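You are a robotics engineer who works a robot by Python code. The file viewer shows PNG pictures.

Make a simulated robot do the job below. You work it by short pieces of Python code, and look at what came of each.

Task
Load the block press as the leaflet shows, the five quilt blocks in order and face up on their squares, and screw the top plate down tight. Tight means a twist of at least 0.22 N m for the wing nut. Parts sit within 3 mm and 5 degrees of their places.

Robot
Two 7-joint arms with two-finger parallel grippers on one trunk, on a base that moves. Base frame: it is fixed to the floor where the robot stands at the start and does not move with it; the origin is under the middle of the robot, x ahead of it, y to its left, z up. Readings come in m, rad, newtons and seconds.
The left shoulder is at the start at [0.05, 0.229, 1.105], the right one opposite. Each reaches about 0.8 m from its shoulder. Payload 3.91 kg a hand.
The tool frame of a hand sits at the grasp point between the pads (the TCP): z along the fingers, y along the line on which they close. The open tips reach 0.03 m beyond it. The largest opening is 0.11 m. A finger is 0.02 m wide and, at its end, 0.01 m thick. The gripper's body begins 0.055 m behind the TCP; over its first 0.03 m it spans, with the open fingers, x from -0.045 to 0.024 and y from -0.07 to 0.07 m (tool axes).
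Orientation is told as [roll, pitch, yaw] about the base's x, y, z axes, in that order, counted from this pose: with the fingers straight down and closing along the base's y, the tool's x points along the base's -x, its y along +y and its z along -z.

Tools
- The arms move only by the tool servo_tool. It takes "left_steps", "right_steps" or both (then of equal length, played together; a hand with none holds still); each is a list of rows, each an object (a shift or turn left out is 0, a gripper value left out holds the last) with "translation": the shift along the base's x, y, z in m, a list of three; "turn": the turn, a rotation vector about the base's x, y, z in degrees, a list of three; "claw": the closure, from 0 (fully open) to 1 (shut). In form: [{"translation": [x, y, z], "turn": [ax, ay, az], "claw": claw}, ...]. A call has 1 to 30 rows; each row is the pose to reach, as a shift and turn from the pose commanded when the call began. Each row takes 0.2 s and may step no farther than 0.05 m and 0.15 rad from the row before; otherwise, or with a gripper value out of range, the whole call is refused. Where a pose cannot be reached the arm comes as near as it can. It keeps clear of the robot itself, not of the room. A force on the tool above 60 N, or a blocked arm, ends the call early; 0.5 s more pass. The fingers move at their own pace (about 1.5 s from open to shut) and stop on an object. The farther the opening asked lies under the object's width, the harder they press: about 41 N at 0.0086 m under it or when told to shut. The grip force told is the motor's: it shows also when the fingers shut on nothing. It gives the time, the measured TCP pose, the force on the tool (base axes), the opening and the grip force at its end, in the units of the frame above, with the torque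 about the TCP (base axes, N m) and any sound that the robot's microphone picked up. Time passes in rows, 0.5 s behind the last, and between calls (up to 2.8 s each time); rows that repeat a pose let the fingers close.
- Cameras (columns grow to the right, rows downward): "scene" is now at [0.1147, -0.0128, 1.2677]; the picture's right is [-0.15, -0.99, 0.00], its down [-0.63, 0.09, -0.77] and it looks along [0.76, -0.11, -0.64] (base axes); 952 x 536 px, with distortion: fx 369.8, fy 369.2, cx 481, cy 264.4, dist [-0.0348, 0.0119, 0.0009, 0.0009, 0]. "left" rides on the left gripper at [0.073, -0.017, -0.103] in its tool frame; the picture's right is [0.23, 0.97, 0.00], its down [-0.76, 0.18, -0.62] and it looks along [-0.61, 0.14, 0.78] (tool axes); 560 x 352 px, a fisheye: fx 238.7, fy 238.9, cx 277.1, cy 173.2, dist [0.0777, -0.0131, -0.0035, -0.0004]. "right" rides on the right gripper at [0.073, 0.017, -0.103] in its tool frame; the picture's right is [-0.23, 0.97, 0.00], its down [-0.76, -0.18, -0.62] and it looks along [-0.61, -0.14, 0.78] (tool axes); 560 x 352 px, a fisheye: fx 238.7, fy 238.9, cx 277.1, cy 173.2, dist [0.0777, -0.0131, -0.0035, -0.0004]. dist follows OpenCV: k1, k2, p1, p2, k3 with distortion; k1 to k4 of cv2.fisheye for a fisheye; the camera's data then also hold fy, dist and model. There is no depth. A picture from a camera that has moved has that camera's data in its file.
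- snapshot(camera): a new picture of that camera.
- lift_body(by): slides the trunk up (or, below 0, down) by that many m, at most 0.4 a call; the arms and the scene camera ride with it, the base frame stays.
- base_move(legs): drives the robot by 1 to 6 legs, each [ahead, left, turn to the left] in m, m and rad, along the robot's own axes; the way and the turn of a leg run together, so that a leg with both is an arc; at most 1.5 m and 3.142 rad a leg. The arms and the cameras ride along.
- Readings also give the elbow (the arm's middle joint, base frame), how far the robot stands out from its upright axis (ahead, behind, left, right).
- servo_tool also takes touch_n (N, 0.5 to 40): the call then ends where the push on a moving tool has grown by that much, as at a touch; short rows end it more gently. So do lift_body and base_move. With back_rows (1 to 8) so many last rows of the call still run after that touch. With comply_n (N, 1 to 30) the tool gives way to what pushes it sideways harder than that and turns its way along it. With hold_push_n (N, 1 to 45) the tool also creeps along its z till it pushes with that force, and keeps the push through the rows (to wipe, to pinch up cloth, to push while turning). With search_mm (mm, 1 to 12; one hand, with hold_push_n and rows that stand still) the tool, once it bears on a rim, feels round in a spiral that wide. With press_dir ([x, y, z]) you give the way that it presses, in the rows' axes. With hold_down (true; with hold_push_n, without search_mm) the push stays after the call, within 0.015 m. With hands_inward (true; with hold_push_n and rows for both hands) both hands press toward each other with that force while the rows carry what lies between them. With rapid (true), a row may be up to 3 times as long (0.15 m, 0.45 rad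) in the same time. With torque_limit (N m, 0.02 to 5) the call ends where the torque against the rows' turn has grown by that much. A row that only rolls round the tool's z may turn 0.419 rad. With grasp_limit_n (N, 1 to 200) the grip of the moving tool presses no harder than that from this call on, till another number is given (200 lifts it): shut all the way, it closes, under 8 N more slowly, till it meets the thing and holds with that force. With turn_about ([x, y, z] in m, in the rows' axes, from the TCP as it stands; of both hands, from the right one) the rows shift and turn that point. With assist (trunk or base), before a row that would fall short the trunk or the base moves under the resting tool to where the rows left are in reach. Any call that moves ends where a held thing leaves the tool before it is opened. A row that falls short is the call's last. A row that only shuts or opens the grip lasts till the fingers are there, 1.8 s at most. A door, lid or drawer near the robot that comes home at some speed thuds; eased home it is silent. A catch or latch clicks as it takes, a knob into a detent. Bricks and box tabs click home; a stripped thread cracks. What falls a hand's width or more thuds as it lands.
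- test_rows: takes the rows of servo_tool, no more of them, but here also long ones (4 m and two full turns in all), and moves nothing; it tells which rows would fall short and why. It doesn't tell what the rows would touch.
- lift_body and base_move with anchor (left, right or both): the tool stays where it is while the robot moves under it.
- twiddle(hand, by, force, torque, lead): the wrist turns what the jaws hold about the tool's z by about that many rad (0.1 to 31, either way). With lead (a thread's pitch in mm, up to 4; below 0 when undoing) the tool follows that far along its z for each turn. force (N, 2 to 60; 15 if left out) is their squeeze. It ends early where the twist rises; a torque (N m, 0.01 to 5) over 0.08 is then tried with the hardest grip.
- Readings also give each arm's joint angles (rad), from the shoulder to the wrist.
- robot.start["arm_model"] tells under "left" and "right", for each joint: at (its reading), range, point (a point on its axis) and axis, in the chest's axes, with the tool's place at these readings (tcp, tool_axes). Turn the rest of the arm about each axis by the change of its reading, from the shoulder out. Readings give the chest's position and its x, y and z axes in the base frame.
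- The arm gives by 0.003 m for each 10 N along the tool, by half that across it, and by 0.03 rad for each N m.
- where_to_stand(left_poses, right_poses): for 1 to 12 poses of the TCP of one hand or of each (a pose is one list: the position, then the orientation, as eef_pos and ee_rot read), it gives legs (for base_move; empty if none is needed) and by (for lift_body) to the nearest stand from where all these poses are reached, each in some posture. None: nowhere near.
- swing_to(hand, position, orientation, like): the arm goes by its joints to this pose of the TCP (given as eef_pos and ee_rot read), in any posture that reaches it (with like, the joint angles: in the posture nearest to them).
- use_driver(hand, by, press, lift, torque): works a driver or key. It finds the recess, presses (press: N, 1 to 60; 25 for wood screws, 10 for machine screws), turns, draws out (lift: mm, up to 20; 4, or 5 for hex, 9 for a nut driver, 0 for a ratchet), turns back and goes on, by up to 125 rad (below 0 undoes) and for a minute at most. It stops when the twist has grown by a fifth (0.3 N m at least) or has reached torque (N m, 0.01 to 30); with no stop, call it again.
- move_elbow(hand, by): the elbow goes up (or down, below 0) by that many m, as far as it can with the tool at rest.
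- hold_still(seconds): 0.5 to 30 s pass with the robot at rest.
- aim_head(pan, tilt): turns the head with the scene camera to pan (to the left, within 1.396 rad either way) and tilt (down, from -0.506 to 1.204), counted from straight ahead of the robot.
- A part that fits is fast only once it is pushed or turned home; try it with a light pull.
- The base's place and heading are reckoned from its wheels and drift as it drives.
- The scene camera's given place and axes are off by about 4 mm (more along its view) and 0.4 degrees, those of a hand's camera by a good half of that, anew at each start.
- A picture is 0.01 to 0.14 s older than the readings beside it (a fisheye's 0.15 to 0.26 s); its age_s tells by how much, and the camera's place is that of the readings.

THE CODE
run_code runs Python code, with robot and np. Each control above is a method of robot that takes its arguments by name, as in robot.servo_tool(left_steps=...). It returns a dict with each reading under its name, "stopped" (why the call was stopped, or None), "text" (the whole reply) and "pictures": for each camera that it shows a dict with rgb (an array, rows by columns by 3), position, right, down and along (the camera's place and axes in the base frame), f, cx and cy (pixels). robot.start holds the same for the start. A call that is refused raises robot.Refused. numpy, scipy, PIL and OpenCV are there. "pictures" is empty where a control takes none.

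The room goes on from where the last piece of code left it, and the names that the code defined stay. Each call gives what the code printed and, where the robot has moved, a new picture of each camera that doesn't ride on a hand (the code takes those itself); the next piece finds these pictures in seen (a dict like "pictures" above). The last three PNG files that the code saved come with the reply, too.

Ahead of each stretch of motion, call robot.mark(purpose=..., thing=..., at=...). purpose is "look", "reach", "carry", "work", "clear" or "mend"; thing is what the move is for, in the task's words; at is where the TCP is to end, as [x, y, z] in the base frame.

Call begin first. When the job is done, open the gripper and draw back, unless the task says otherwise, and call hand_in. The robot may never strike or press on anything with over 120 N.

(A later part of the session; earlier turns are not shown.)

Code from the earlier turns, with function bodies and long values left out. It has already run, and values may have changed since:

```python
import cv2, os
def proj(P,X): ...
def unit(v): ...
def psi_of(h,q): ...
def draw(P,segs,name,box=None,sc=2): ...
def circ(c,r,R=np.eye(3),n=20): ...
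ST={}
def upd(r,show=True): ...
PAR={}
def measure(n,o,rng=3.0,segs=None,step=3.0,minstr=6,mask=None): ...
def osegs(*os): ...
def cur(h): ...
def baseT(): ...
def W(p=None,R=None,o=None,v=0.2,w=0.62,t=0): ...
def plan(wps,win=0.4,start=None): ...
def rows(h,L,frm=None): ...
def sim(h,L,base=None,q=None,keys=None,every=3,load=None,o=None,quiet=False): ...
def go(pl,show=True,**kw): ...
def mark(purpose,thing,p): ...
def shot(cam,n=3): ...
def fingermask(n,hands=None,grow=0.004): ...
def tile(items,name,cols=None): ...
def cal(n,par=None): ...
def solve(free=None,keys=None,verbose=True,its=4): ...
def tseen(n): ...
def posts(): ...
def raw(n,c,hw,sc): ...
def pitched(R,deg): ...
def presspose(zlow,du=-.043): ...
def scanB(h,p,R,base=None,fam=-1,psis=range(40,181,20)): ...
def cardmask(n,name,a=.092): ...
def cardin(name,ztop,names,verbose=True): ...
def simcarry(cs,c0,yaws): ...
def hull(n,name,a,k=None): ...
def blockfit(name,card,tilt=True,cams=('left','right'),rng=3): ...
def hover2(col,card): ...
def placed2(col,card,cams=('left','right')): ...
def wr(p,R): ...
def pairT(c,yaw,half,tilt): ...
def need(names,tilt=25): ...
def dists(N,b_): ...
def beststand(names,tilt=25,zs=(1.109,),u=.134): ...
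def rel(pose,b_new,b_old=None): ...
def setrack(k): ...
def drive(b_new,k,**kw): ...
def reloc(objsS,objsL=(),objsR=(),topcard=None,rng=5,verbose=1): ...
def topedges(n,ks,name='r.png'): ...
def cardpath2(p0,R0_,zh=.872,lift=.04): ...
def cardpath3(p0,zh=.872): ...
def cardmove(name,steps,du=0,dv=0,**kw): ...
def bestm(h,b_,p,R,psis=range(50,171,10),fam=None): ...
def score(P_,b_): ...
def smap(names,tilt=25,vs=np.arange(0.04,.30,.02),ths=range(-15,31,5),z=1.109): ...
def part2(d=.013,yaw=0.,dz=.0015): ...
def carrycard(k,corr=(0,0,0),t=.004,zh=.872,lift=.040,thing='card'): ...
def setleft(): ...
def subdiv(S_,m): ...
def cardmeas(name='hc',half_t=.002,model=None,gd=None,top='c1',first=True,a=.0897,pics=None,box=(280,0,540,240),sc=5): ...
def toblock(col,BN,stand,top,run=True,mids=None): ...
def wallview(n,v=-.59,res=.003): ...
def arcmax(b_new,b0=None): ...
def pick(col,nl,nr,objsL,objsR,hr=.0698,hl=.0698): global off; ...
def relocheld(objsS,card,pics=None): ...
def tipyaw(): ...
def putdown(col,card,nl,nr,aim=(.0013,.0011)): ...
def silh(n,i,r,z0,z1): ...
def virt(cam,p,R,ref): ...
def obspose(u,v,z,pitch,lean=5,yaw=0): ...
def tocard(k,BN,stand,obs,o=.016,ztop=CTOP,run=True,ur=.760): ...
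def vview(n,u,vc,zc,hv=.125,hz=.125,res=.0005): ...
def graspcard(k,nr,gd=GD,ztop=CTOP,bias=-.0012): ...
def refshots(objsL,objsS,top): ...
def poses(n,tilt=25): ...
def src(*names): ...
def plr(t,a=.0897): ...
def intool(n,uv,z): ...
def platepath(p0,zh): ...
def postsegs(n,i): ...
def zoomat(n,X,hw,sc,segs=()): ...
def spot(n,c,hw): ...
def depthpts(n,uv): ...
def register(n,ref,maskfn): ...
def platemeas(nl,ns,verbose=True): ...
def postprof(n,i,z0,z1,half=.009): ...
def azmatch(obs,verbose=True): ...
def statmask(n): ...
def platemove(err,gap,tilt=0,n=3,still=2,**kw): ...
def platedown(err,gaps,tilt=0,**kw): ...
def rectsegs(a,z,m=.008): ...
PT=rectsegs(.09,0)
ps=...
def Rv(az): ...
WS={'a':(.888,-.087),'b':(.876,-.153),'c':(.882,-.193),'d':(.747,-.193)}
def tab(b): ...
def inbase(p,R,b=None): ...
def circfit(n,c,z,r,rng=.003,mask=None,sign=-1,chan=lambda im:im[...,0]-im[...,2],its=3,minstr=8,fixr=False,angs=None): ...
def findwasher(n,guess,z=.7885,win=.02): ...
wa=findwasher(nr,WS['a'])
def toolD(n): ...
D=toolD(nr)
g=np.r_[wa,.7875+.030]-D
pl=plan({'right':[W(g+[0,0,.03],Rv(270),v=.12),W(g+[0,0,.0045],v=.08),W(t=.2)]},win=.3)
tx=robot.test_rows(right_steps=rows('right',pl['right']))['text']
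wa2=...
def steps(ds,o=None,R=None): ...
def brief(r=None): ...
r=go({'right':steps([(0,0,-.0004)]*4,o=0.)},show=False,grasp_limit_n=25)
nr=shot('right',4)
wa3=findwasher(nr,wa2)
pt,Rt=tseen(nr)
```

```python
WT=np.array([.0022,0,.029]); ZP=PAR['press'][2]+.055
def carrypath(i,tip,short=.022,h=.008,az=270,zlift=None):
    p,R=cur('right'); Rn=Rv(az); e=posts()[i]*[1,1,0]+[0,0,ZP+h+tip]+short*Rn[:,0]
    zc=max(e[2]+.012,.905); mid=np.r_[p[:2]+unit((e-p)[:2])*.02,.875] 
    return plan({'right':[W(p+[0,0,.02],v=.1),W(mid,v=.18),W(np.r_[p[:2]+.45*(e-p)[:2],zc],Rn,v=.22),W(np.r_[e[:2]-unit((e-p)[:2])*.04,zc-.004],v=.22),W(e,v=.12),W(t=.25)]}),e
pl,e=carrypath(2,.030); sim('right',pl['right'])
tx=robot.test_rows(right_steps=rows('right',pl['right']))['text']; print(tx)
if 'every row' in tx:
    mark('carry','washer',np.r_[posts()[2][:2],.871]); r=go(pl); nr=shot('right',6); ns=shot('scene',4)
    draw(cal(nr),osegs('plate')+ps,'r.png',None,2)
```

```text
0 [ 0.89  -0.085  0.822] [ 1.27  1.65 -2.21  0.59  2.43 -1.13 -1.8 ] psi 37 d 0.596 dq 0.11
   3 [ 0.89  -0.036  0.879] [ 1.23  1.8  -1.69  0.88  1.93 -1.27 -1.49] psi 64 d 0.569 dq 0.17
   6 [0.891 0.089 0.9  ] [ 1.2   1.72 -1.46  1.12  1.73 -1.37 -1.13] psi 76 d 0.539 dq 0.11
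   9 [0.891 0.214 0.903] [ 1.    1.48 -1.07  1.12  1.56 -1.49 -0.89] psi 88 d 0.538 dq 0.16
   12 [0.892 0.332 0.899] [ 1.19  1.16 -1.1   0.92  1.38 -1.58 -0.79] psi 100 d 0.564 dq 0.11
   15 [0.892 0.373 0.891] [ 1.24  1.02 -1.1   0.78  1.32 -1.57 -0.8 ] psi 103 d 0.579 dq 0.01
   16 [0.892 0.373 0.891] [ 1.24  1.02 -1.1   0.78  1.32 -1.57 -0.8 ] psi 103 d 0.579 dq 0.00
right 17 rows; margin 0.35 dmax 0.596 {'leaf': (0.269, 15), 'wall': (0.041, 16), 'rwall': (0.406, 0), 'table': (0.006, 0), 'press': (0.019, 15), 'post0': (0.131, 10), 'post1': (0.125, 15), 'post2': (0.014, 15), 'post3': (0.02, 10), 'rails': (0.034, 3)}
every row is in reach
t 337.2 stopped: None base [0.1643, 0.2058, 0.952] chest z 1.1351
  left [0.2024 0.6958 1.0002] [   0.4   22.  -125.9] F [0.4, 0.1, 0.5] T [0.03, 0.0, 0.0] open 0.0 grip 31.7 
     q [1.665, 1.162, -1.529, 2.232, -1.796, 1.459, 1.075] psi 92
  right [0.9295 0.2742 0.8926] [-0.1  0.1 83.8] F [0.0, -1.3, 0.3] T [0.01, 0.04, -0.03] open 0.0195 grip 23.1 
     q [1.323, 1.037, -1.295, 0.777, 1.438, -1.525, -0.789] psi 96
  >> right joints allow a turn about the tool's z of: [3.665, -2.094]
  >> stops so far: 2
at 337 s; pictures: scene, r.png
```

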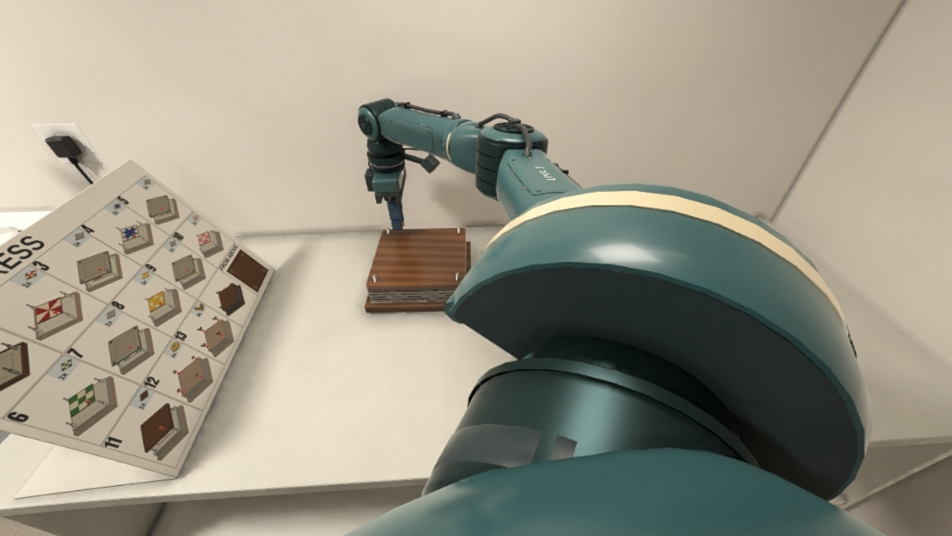

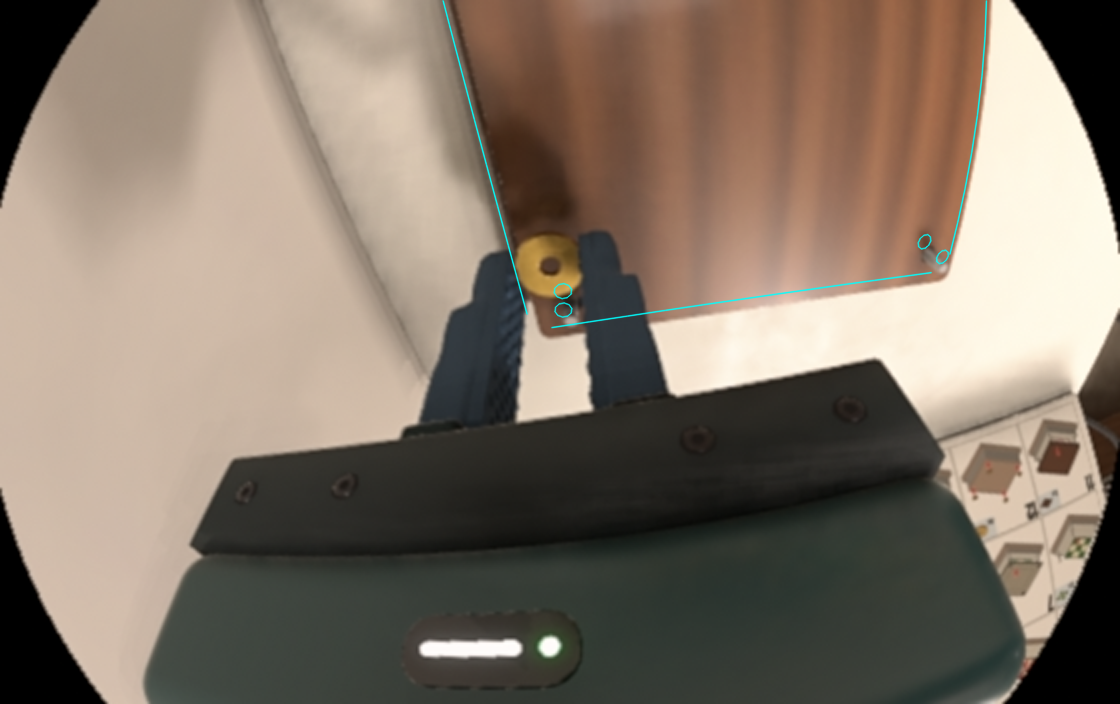

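```python
PTF=subdiv(PT,4)
def heldmask(n,r=.0135):
    m=fingermask(n,grow=.003); pt,Rt=tseen(n)
    cv2.fillConvexPoly(m,cv2.convexHull(proj(cal(n),np.array([pt+Rt@[WT[0]+r*np.cos(a),r*np.sin(a),z] for a in np.linspace(0,6.28,16) for z in (.015,.031)])).astype(np.int32)),1); return m
def onplate(nr,stand=False,ns=None,rng=7,verbose=1,r=.0135):
    m=heldmask(nr,r); 
    for p in posts(): cv2.fillConvexPoly(m,cv2.convexHull(proj(cal(nr),np.array([p+[.006*np.cos(a),.006*np.sin(a),z] for a in np.linspace(0,6.28,8) for z in (.042,.058)])).astype(np.int32)),1)
    for it in range(5):
        measure(nr,'plate',(rng,max(2,rng/2),2,1.5,1.5)[it],segs=PTF,mask=m,minstr=6,step=2)
        solve((['st%d'%CUR] if stand else [])+['e_'+nr]+([ 'e_'+ns] if ns else []),verbose=verbose and it==4)
def heldwasher(n,z=.028):
    pt,Rt=tseen(n); c0=pt+Rt@[WT[0],0,z]; az=np.arctan2(Rt[1,0],Rt[0,0]); A=az+np.r_[np.linspace(-1.0,1.0,20),np.pi+np.linspace(-1.0,1.0,20)]
    ch=lambda im:im[...,1]-im[...,2]
    o=circfit(n,c0,c0[2],.011,.003,angs=A,chan=ch); h=circfit(n,o[0],c0[2],.0032,.0018,sign=1,chan=ch,minstr=4)
    x=Rt.T@(np.r_[o[0],c0[2]]-pt); print('held washer',o[0].round(4),'r %.4f n %d rms %.2f'%o[1:],'hole',h and (h[0].round(4),round(h[1],4),h[2]),'in tool',x.round(4)); return np.r_[o[0],c0[2]],x
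onplate(nr,stand=True,ns='S193',rng=9)
print(np.round(baseT(),4),'D',toolD(nr),'tilt',np.degrees(tseen(nr)[1][:2,2]).round(2))
w,x=heldwasher(nr)
draw(cal(nr),osegs('plate')+ps+circ(w,.011),'r.png',None,2)
tile([zoomat(nr,posts()[2]+[0,0,.049],16,16,ps),zoomat(nr,posts()[2]+[0,0,.049],16,16),zoomat(nr,posts()[1]+[0,0,.049],16,16,ps)],'b.png')
```

```text
st12 [-0.0018 -0.002  -0.0083] +- [0.0011 0.0022 0.003 ]
e_R197 [ 0.0011 -0.0031 -0.0006 -0.0014  0.0003  0.0011] +- [0.0011 0.0012 0.0004 0.003 ]
e_S193 [-0.0001  0.0004 -0.0002  0.0005  0.0002  0.001 ] +- [0.0007 0.0007 0.0006 0.0014]
{}
[0.1334 0.2223 1.055  1.1351] D [ 0.0012 -0.0018 -0.0022] tilt [-0.05 -0.23]
held washer [0.8927 0.3665] r 0.0109 n 40 rms 0.10 hole (array([0.8926, 0.3665]), np.float64(0.0031), 48) in tool [0.0024 0.     0.028 ]
at 337 s; pictures: r.png, b.png
```

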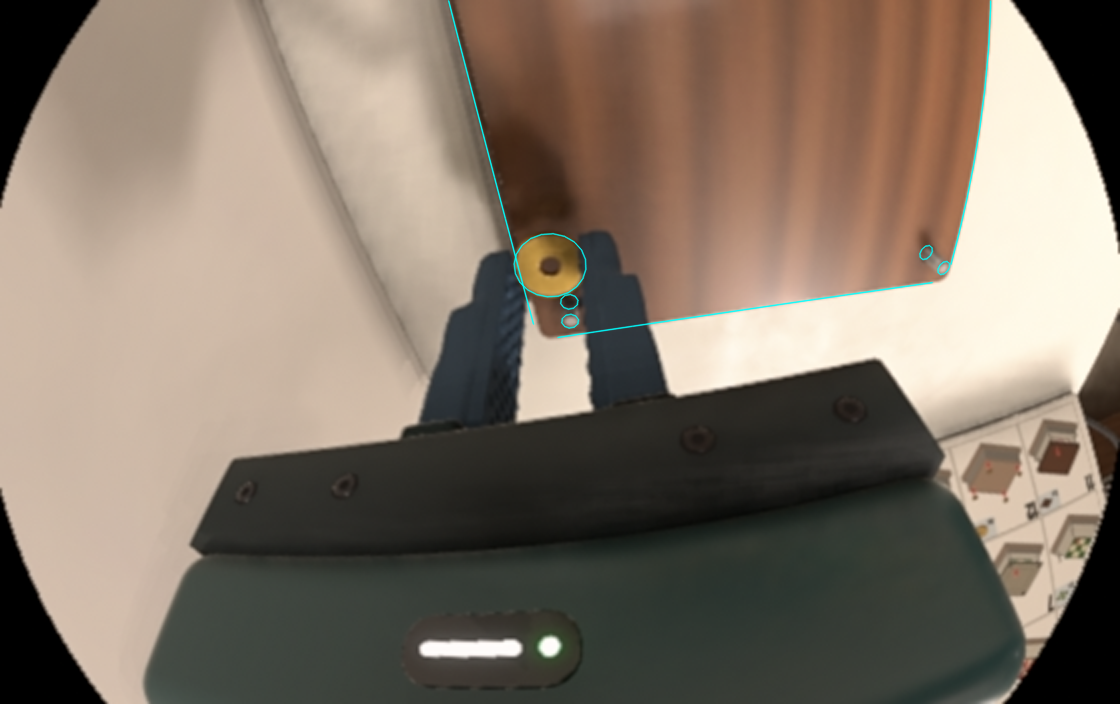

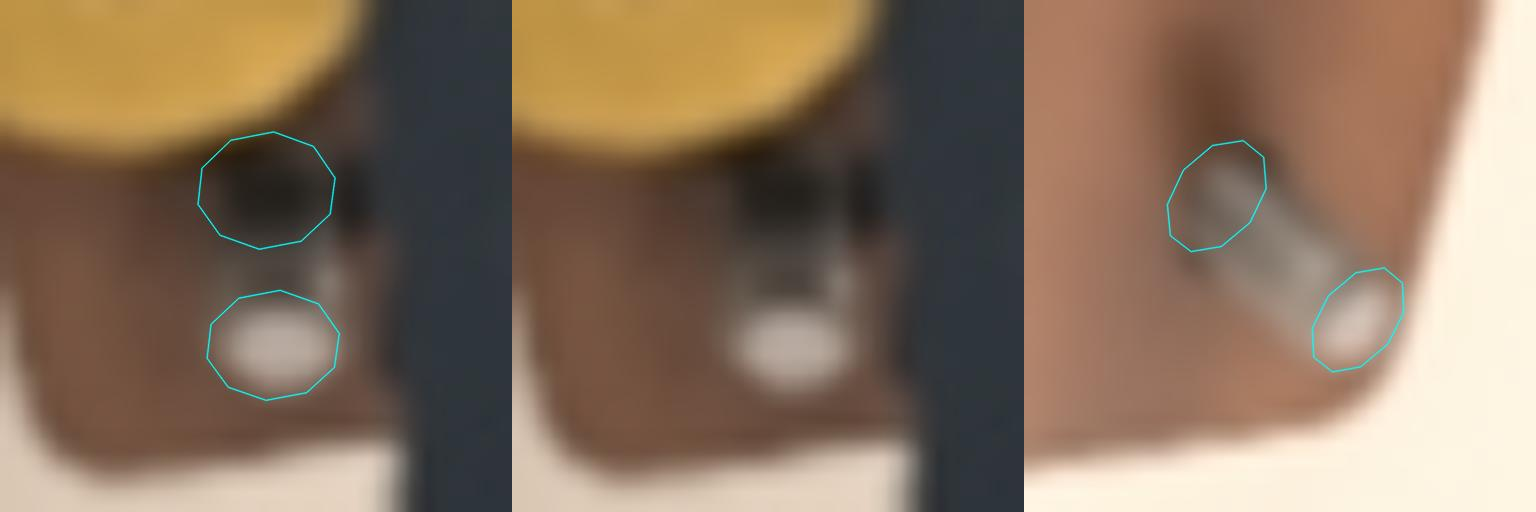

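```python
def posttop(n,i):
    o=circfit(n,posts()[i],ZP,.0024,.0015,chan=lambda im:im[...,2],minstr=5); print('post top',o and ((o[0]-posts()[i][:2])*1000).round(2),o and o[1:]); return o[0]
pt2=posttop(nr,2)
def over(nr,w,target,gap=.002,tip=.030):
    zb=tseen(nr)[0][2]-tip; d=np.r_[target[:2]-w[:2],ZP+gap-zb]; p,R=cur('right')
    pl=plan({'right':[W(p+d*[.85,.85,.35],v=.07),W(p+d,v=.04),W(t=.3)]},win=.3); r=go(pl,show=False); print('asked',(d*1000).round(1),'got',((cur('right')[0]-p)*1000).round(1)); brief()
def check(i,target,tip=.030,hw=20):
    nr=shot('right',6); onplate(nr,rng=7,verbose=0); w,x=heldwasher(nr); gap=tseen(nr)[0][2]-tip-ZP
    print('D',toolD(nr).round(4),'washer - post (mm)',((w[:2]-target[:2])*1000).round(2),'gap %.1f'%(gap*1000))
    tile([zoomat(nr,w,hw,14,circ(np.r_[target[:2],ZP],.0025,n=12)),zoomat(nr,w,hw,14)],'b.png'); return nr,w,gap
over(nr,w,pt2)
nr,w,gap=check(2,pt2)
```

```text
post top [-0.37  0.22] (np.float64(0.002170420392724476), 48, np.float64(0.0903219523763039))
asked [-0.8 28.4 -5.7] got [-0.1 29.6 -6.7]
t 338.5 [0.8915 0.4004 0.8859] tilt [ 0.11 -0.06] F [0.0, 0.3, 1.6] T [0.0, 0.03, 0.03] open 0.0195 grip 23.4 | None []
held washer [0.8916 0.3966] r 0.0107 n 40 rms 0.07 hole (array([0.8916, 0.3967]), np.float64(0.0031), 48) in tool [0.0026 0.0001 0.028 ]
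D [ 0.0002 -0.0011 -0.0007] washer - post (mm) [-0.26  1.67] gap 2.4
at 339 s; pictures: scene, b.png
```

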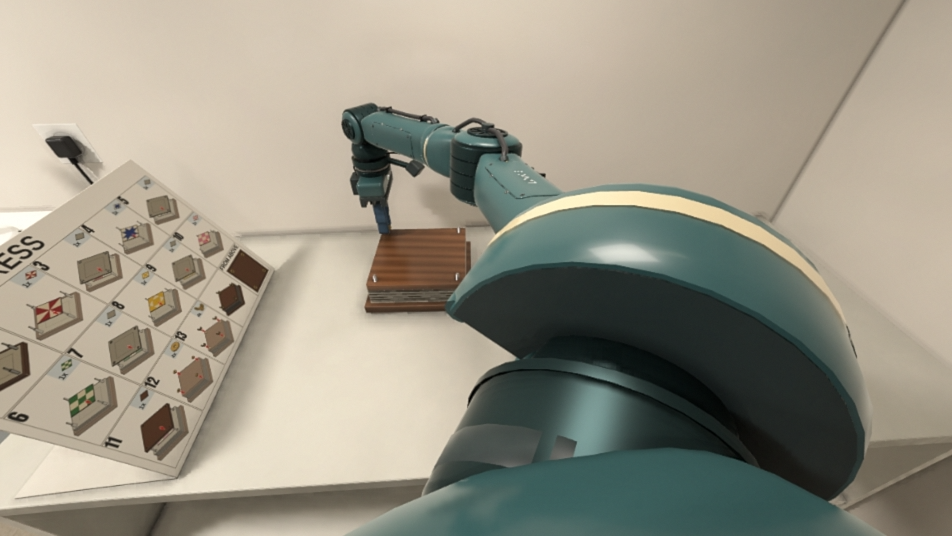

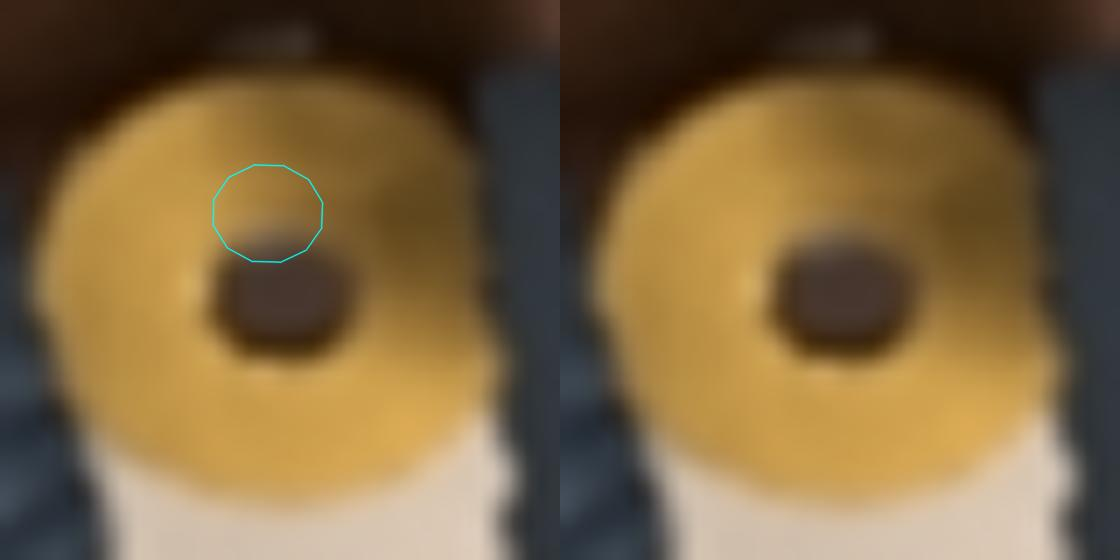

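```python
def down(dxy,total,touch=2.5,first=.0004,**kw):
    z0=cur('right')[0][2]; zs=[first,first+.0006]+list(np.arange(.0025,total,.002))+[total]
    p=cur('right')[0]; r=go({'right':steps([(dxy[0],dxy[1],-z) for z in zs])},show=False,touch_n=touch,**kw); print('went',((cur('right')[0]-p)*1000).round(1)); brief(); return r
r=down((.0002,-.0019),.017)
nr,w,gap=check(2,pt2)
```

```text
t 339.8 stopped: stopped in row 4 (right hand): the force on the tool changed by as much as was asked; the commanded pose now lies on the row's line, as far along as the tool got base [0.1643, 0.2058, 0.952] chest z 1.1351
  left [0.2023 0.6958 1.0003] [   0.4   22.  -125.9] F [0.4, -0.1, -0.2] T [0.01, 0.03, 0.01] open 0.0 grip 31.9 
     q [1.665, 1.162, -1.529, 2.232, -1.796, 1.459, 1.075] psi 92
  right [0.9341 0.3001 0.8848] [-0.1  0.1 83.8] F [-0.6, -1.0, 0.4] T [-0.02, 0.07, 0.01] open 0.0195 grip 24.0 
     q [1.337, 0.935, -1.292, 0.653, 1.414, -1.517, -0.812] psi 97
  >> right joints allow a turn about the tool's z of: [3.84, -2.094]
  >> stops so far: 2
  >> stopped in row 4 (right hand): the force on the tool changed by as much as was asked; the commanded pose now lies on the row's line, as far along as the tool got
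went [ 1.9 -3.3 -1.1]
t 339.8 [0.8933 0.397  0.8848] tilt [ 0.11 -0.06] F [-0.6, -1.0, 0.4] T [-0.02, 0.07, 0.01] open 0.0195 grip 24.0 | stopped in row 4 (right hand): the force on the tool changed by as much as was asked; the commanded pose now lies on the row's line, as far along as the tool got []
held washer [0.8926 0.3941] r 0.0107 n 40 rms 0.07 hole (array([0.8926, 0.3942]), np.float64(0.0031), 48) in tool [0.0026 0.0001 0.028 ]
D [-0.0006 -0.0002 -0.0011] washer - post (mm) [ 0.8  -0.86] gap 0.9
at 340 s; pictures: scene, b.png
```

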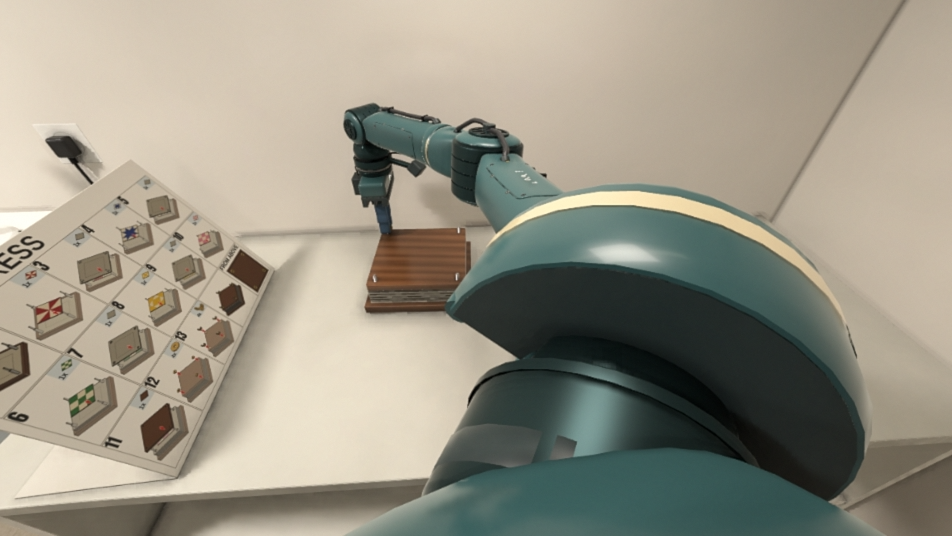

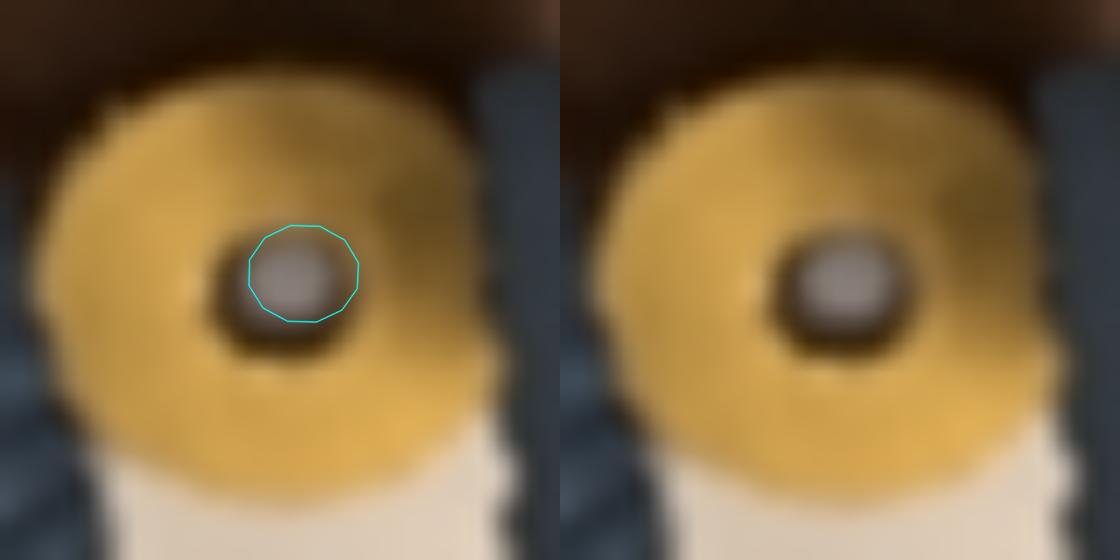

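```python
p=cur('right')[0]
r=upd(robot.servo_tool(right_steps=[{'translation':[0,0,0]}]*3,hold_push_n=5,search_mm=2),False); print('went',((cur('right')[0]-p)*1000).round(1)); brief(); print([l for l in r['text'].split('\n')[-4:]])
nr=shot('right',6); draw(cal(nr),[],'r.png',(220,80,340,190),8)
```

```text
went [ -2.3  -1.2 -11.1]
t 348.1 [0.891  0.3959 0.8737] tilt [0.23 0.92] F [-0.8, 0.5, 0.2] T [0.0, 0.01, 0.0] open 0.0195 grip 24.1 | stopped in row 3 (right hand): it sank and bears again, or is held from two sides; the commanded pose is now the measured one ['right_mean force: [-0.27, -1.83, 3.63]']
['chest axes: [[0.5834, 0.8122, -0.0001], [-0.8122, 0.5834, 0.0], [0.0, 0.0, 1.0]]', 'head pan, tilt: [-1.122, 0.698]', 'stops so far: 2', 'stopped in row 3 (right hand): it sank and bears again, or is held from two sides; the commanded pose is now the measured one']
at 348 s; pictures: scene, r.png
```

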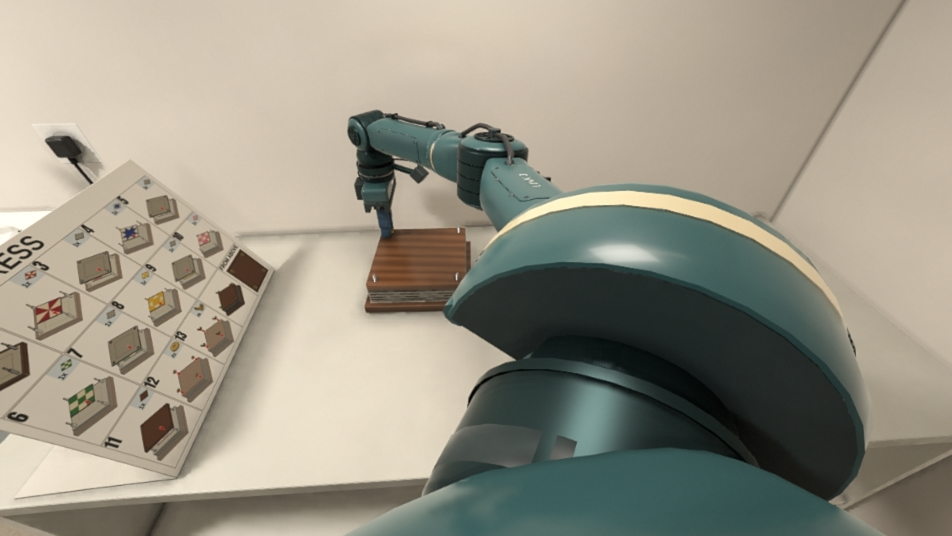

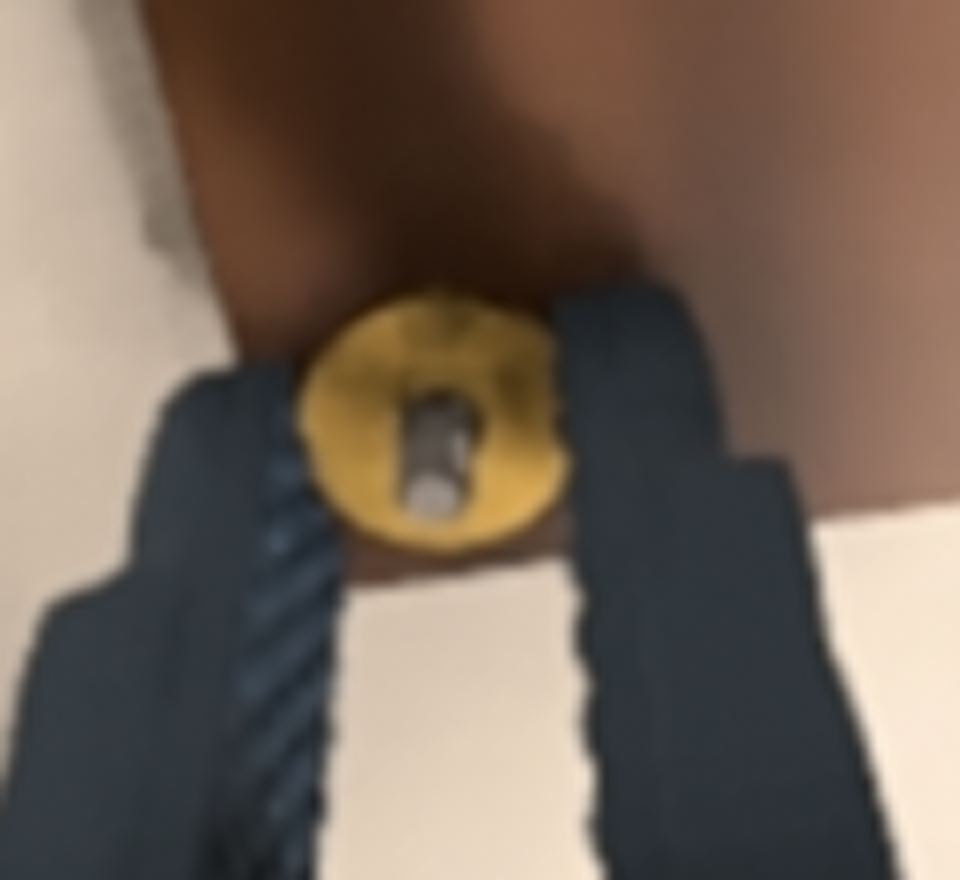

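```python
def leave_and_reach(xy,o,thing,zr=.875,az=270,oopen=None,zend=.8175,run=True,up=.03):
    p,R=cur('right'); e=np.r_[xy,zr]; Rn=Rv(az); dirv=unit((e-p)[:2])
    L=[(p,R,oopen or o)]
    pl=plan({'right':[W(p+[0,0,up],v=.12),W(np.r_[p[:2]+dirv*.05,max(.912,p[2]+up+.008)],o=o,v=.2),W(np.r_[e[:2]-dirv*.07,.905],Rn,v=.22),W(e,v=.16),W(t=.2)]})
    pl['right']=L+pl['right']; sim('right',pl['right'],quiet=True); tx=robot.test_rows(right_steps=rows('right',pl['right'][:30]))['text']
    if 'every row' not in tx or not run: print(tx); return None
    mark('clear',thing[0],p+[0,0,up]); mark('reach',thing[1],np.r_[xy,zend]); r=go(pl,show=False); brief(); print('q',ST['right_joint angles'],'psi %.0f'%np.degrees(psi_of('right',ST['right_joint angles']))); return r
def leave_and_reach(xy,o,thing,zr=.875,az=270,oopen=None,zend=.8175,run=True,up=.03):
    p,R=cur('right'); e=np.r_[xy,zr]; Rn=Rv(az); dirv=unit((e-p)[:2])
    pl=plan({'right':[W(p+[0,0,up],v=.12),W(np.r_[p[:2]+dirv*.05,max(.912,p[2]+up+.008)],o=o,v=.2),W(np.r_[e[:2]-dirv*.07,.905],Rn,v=.22),W(e,v=.16),W(t=.2)]})
    sim('right',pl['right'],quiet=True,o=oopen or o); tx=robot.test_rows(right_steps=rows('right',pl['right'][:30]))['text']
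    if 'every row' not in tx or not run: print(tx); return None
    mark('clear',thing[0],p+[0,0,up]); r=go({'right':[(p,R,oopen or o)]},show=False)
    if r['stopped']: return None
    mark('reach',thing[1],np.r_[xy,zend]); r=go(pl,show=False); brief(); print('q',ST['right_joint angles'],'psi %.0f'%np.degrees(psi_of('right',ST['right_joint angles']))); return r
r=leave_and_reach(WS['d'],.032,('washer','washer'))
nr=shot('right',4); fingermask(nr); wd=findwasher(nr,WS['d'])
draw(cal(nr),circ([*wd,.7885],.011),'r.png',None,2)
```

```text
right 19 rows; margin 0.19 dmax 0.588 {'leaf': (0.243, 0), 'wall': (0.042, 0), 'rwall': (0.298, 17), 'table': (0.058, 17), 'press': (0.008, 0), 'post0': (0.09, 6), 'post1': (0.114, 0), 'post2': (0.009, 0), 'post3': (0.028, 5), 'rails': (0.058, 11)}
t 352.6 [ 0.7452 -0.1916  0.8743] tilt [0.06 0.11] F [-0.3, 0.6, -0.9] T [-0.01, -0.01, -0.01] open 0.0318 grip 0.0 | None []
q [1.33, 2.318, -1.89, 1.215, 1.922, -1.176, -1.719] psi 61
washer [ 0.7485 -0.1986] r 0.0110 n 48 rms 0.03 hole (array([ 0.7486, -0.1988]), np.float64(0.0029), 48) score 114
at 353 s; pictures: scene, r.png
```

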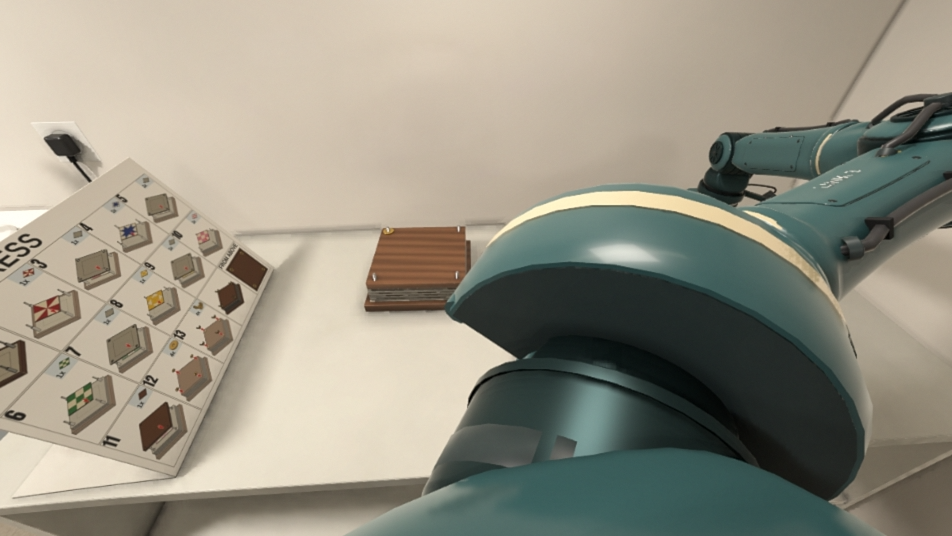

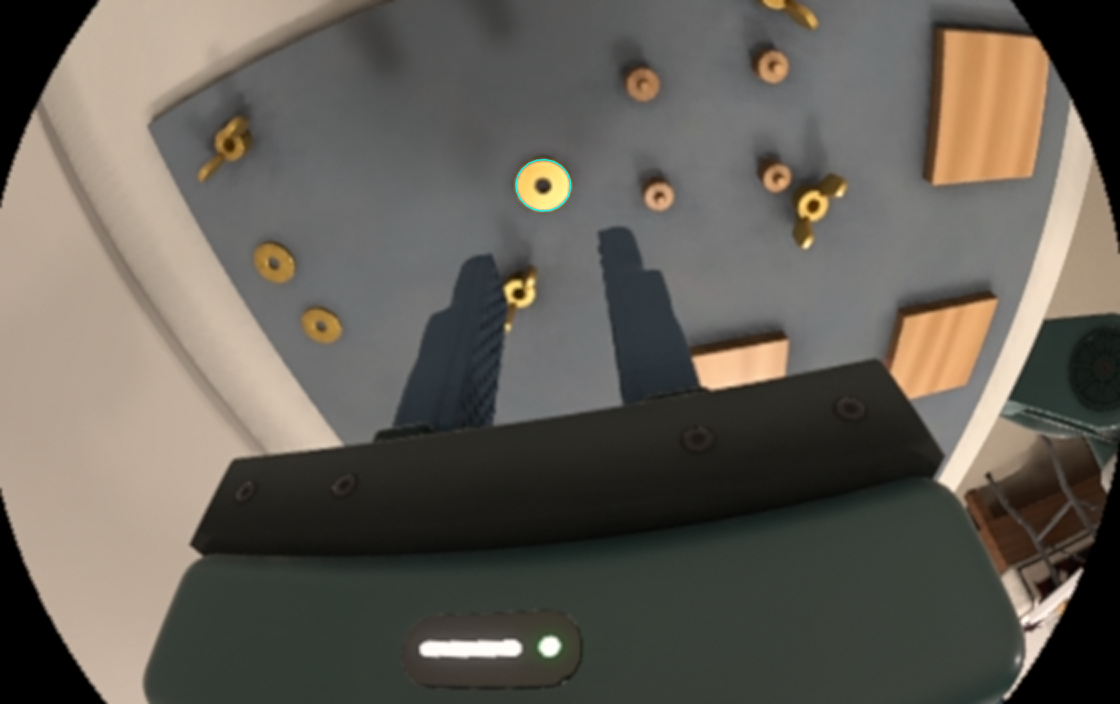

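```python
def quiet_go(pl,**kw):
    r=upd(robot.servo_tool(**{h+'_steps':rows(h,pl[h]) for h in pl},**kw),False); return r
def pickwasher(w,nr,az=270):
    g=np.r_[w,.7875+.030]-toolD(nr); p=cur('right')[0]
    pl=plan({'right':[W(g+[0,0,.025],Rv(az),v=.12),W(g+[0,0,.0045],v=.08),W(t=.2)]},win=.3); sim('right',pl['right'],quiet=True)
    tx=robot.test_rows(right_steps=rows('right',pl['right']))['text']
    if 'every row' not in tx: print(tx); return
    mark('reach','washer',g); r=quiet_go(pl); brief(); n=shot('right',4); fingermask(n)
    w2=findwasher(n,w); pt,Rt=tseen(n); d=w2-pt[:2]; print('offset',d.round(4),'tilt',np.degrees(Rt[:2,2]).round(2))
    if r['stopped'] or np.abs(d).max()>.004: return
    r=quiet_go({'right':steps([(*(d*.8),-z) for z in (.0015,.003,.004,.005,.006,.007,.008)])},touch_n=2.5); brief()
    if not r['stopped']: return
    r=quiet_go({'right':steps([(0,0,-.0004)]*2,o=0.)},grasp_limit_n=25); brief()
    n=shot('right',4); fingermask(n); draw(cal(n),[],'r.png',(220,80,340,190),6); w_,x=heldwasher(n); WT[0]=x[0]; return .0185<ST['right_opening']<.0215
def carry_to(i,tip,thing,az=270):
    pl,e=carrypath(i,tip,az=az); sim('right',pl['right'],quiet=True)
    tx=robot.test_rows(right_steps=rows('right',pl['right']))['text']
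    if 'every row' not in tx: print(tx); return
    mark('carry',thing,np.r_[posts()[i][:2],.841+tip]); r=go(pl,show=False); brief(); print('q',ST['right_joint angles']); return shot('right',6)
ok=pickwasher(wd,nr); print(ok)
```

```text
right 6 rows; margin 0.25 dmax 0.538 {'leaf': (0.524, 0), 'wall': (0.186, 5), 'rwall': (0.291, 5), 'table': (0.006, 4), 'press': (0.4, 4), 'post0': (0.413, 3), 'post1': (0.471, 0), 'post2': (0.571, 0), 'post3': (0.425, 0), 'rails': (0.17, 0)}
t 354.0 [ 0.7472 -0.2002  0.822 ] tilt [0.06 0.06] F [0.3, 0.7, 0.1] T [-0.01, -0.01, 0.0] open 0.0318 grip 0.1 | None []
washer [ 0.7479 -0.1968] r 0.0109 n 48 rms 0.03 hole (array([ 0.7479, -0.1969]), np.float64(0.003), 48) score 126
offset [0.0008 0.0025] tilt [-0.01 -0.01]
t 355.7 [ 0.7483 -0.1988  0.8186] tilt [0.06 0.06] F [-0.2, 0.8, 0.7] T [0.0, 0.04, -0.02] open 0.0318 grip 0.2 | stopped in row 6 (right hand): the force on the tool changed by as much as was asked; the commanded pose now lies on the row's line, as far along as the tool got []
t 357.1 [ 0.7483 -0.1989  0.8186] tilt [0.06 0.06] F [-1.1, -0.1, -0.5] T [0.0, -0.02, 0.01] open 0.0205 grip 22.6 | None []
held washer [ 0.7477 -0.1954] r 0.0109 n 40 rms 0.03 hole (array([ 0.7477, -0.1954]), np.float64(0.0031), 48) in tool [-0.0012 -0.      0.028 ]
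True
at 357 s; pictures: scene, r.png
```

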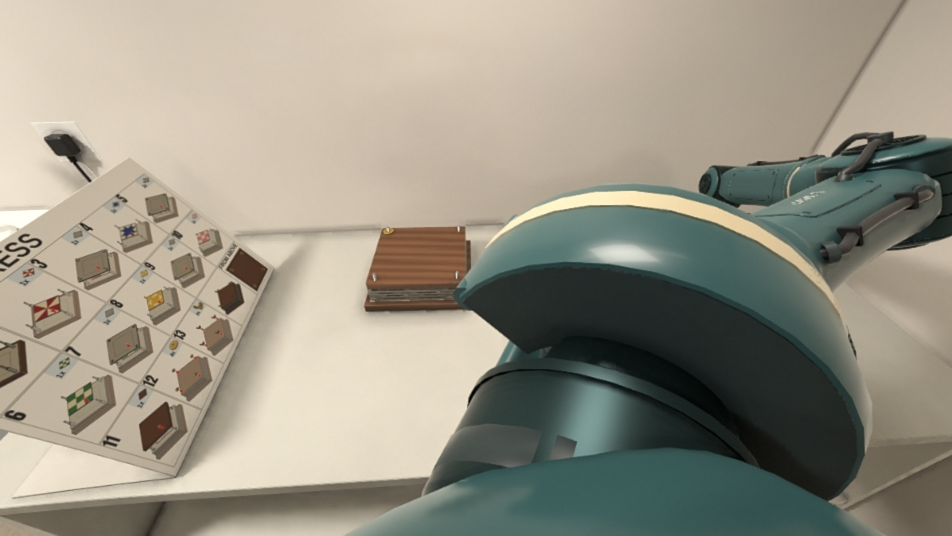

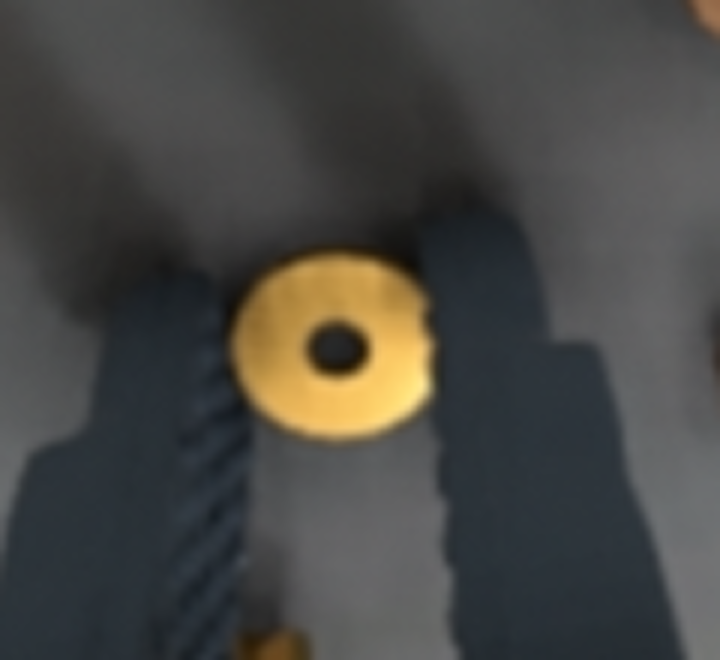

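```python
nr=carry_to(1,.030,'washer')
onplate(nr,rng=8); print('D',toolD(nr),'tilt',np.degrees(tseen(nr)[1][:2,2]).round(2))
w,x=heldwasher(nr); pt1=posttop(nr,1)
draw(cal(nr),osegs('plate')+ps+circ(w,.011),'r.png',None,2)
tile([zoomat(nr,posts()[1]+[0,0,.049],16,16,ps),zoomat(nr,posts()[1]+[0,0,.049],16,16),zoomat(nr,posts()[2]+[0,0,.049],16,16,circ(np.r_[posts()[2][:2],.842],.011))],'b.png')
```

```text
right 20 rows; margin 0.24 dmax 0.538 {'leaf': (0.256, 19), 'wall': (0.185, 2), 'rwall': (0.292, 0), 'table': (0.007, 0), 'press': (0.019, 18), 'post0': (0.019, 13), 'post1': (0.015, 19), 'post2': (0.124, 19), 'post3': (0.118, 12), 'rails': (0.046, 6)}
t 361.6 [0.743  0.3785 0.8895] tilt [-0.29 -0.17] F [0.0, -0.5, -1.3] T [0.01, -0.01, 0.02] open 0.0205 grip 22.3 | None []
q [1.086, 1.292, -1.15, 1.609, 1.445, -1.532, -0.222]
e_R205 [ 0.0005 -0.001   0.0014 -0.0023 -0.0011 -0.0003] +- [0.0005 0.0008 0.0006 0.0026]
{}
D [ 0.0019  0.0005 -0.0001] tilt [-0.22 -0.37]
held washer [0.7447 0.38  ] r 0.0109 n 40 rms 0.04 hole (array([0.7448, 0.38  ]), np.float64(0.003), 48) in tool [-0.0012  0.0001  0.028 ]
post top [-0.19  0.31] (np.float64(0.00209584059958443), 48, np.float64(0.039558223828701757))
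at 362 s; pictures: scene, r.png, b.png
```

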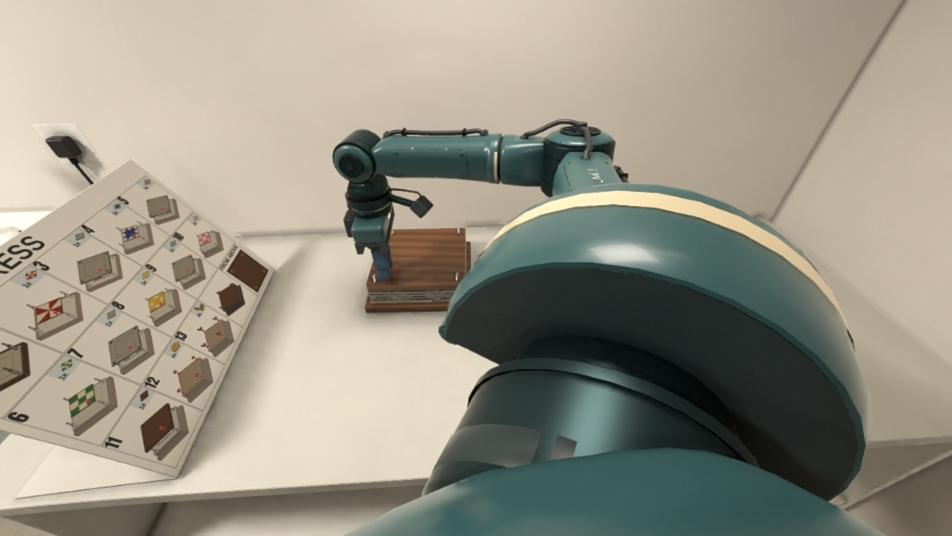

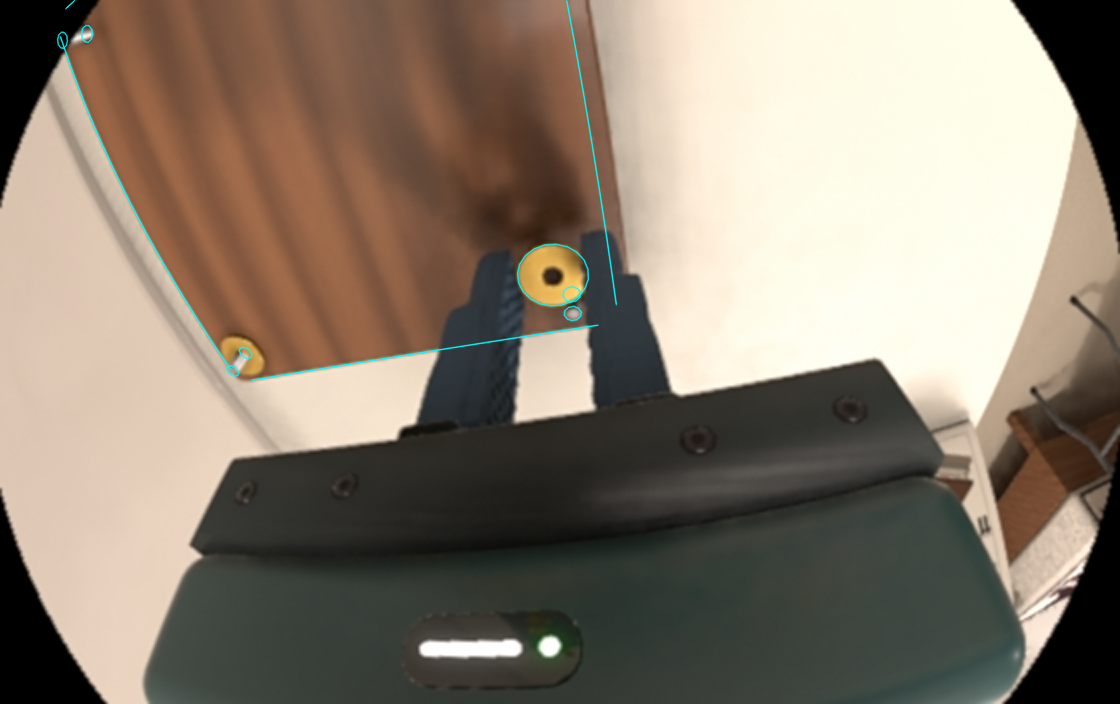

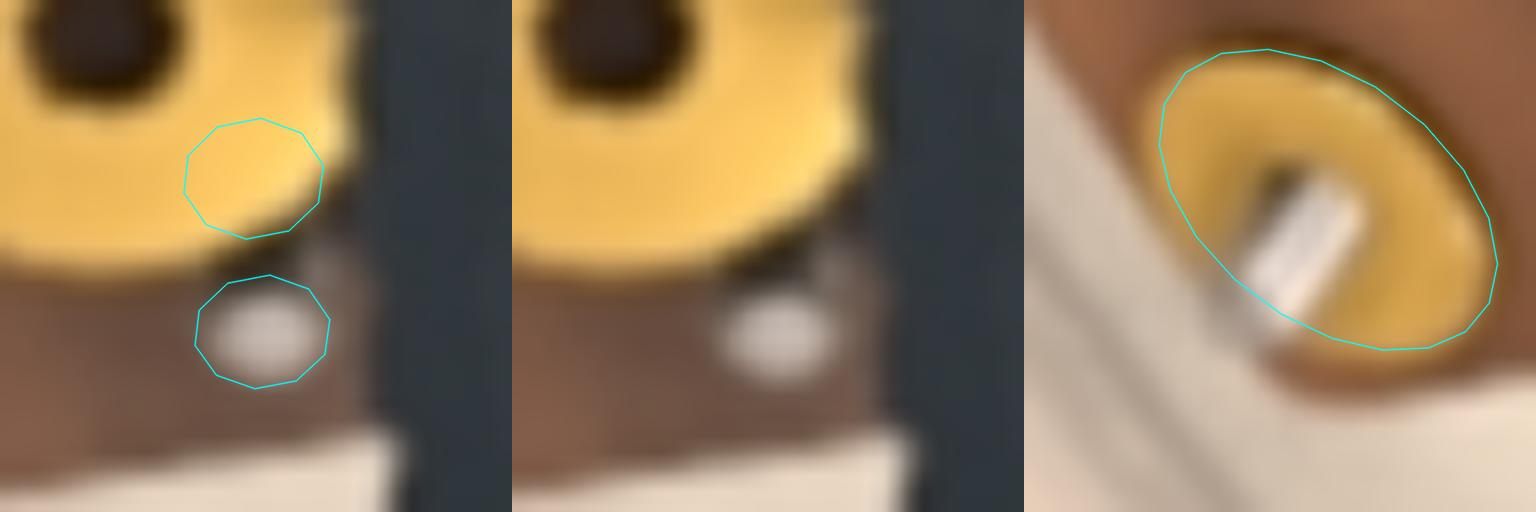

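```python
over(nr,w,pt1,gap=.0035)
nr,w,gap=check(1,pt1)
```

```text
asked [-2.3 21.2 -3.2] got [-2.4 21.3 -2.5]
t 362.8 [0.7406 0.3998 0.887 ] tilt [-0.29 -0.17] F [0.1, -0.6, 0.6] T [-0.02, 0.0, -0.02] open 0.0205 grip 21.8 | None []
held washer [0.7418 0.4016] r 0.0108 n 40 rms 0.06 hole (array([0.742 , 0.4018]), np.float64(0.0031), 48) in tool [-0.001   0.0002  0.028 ]
D [ 0.0016  0.0011 -0.0003] washer - post (mm) [-0.51  0.47] gap 3.9
at 363 s; pictures: scene, b.png
```

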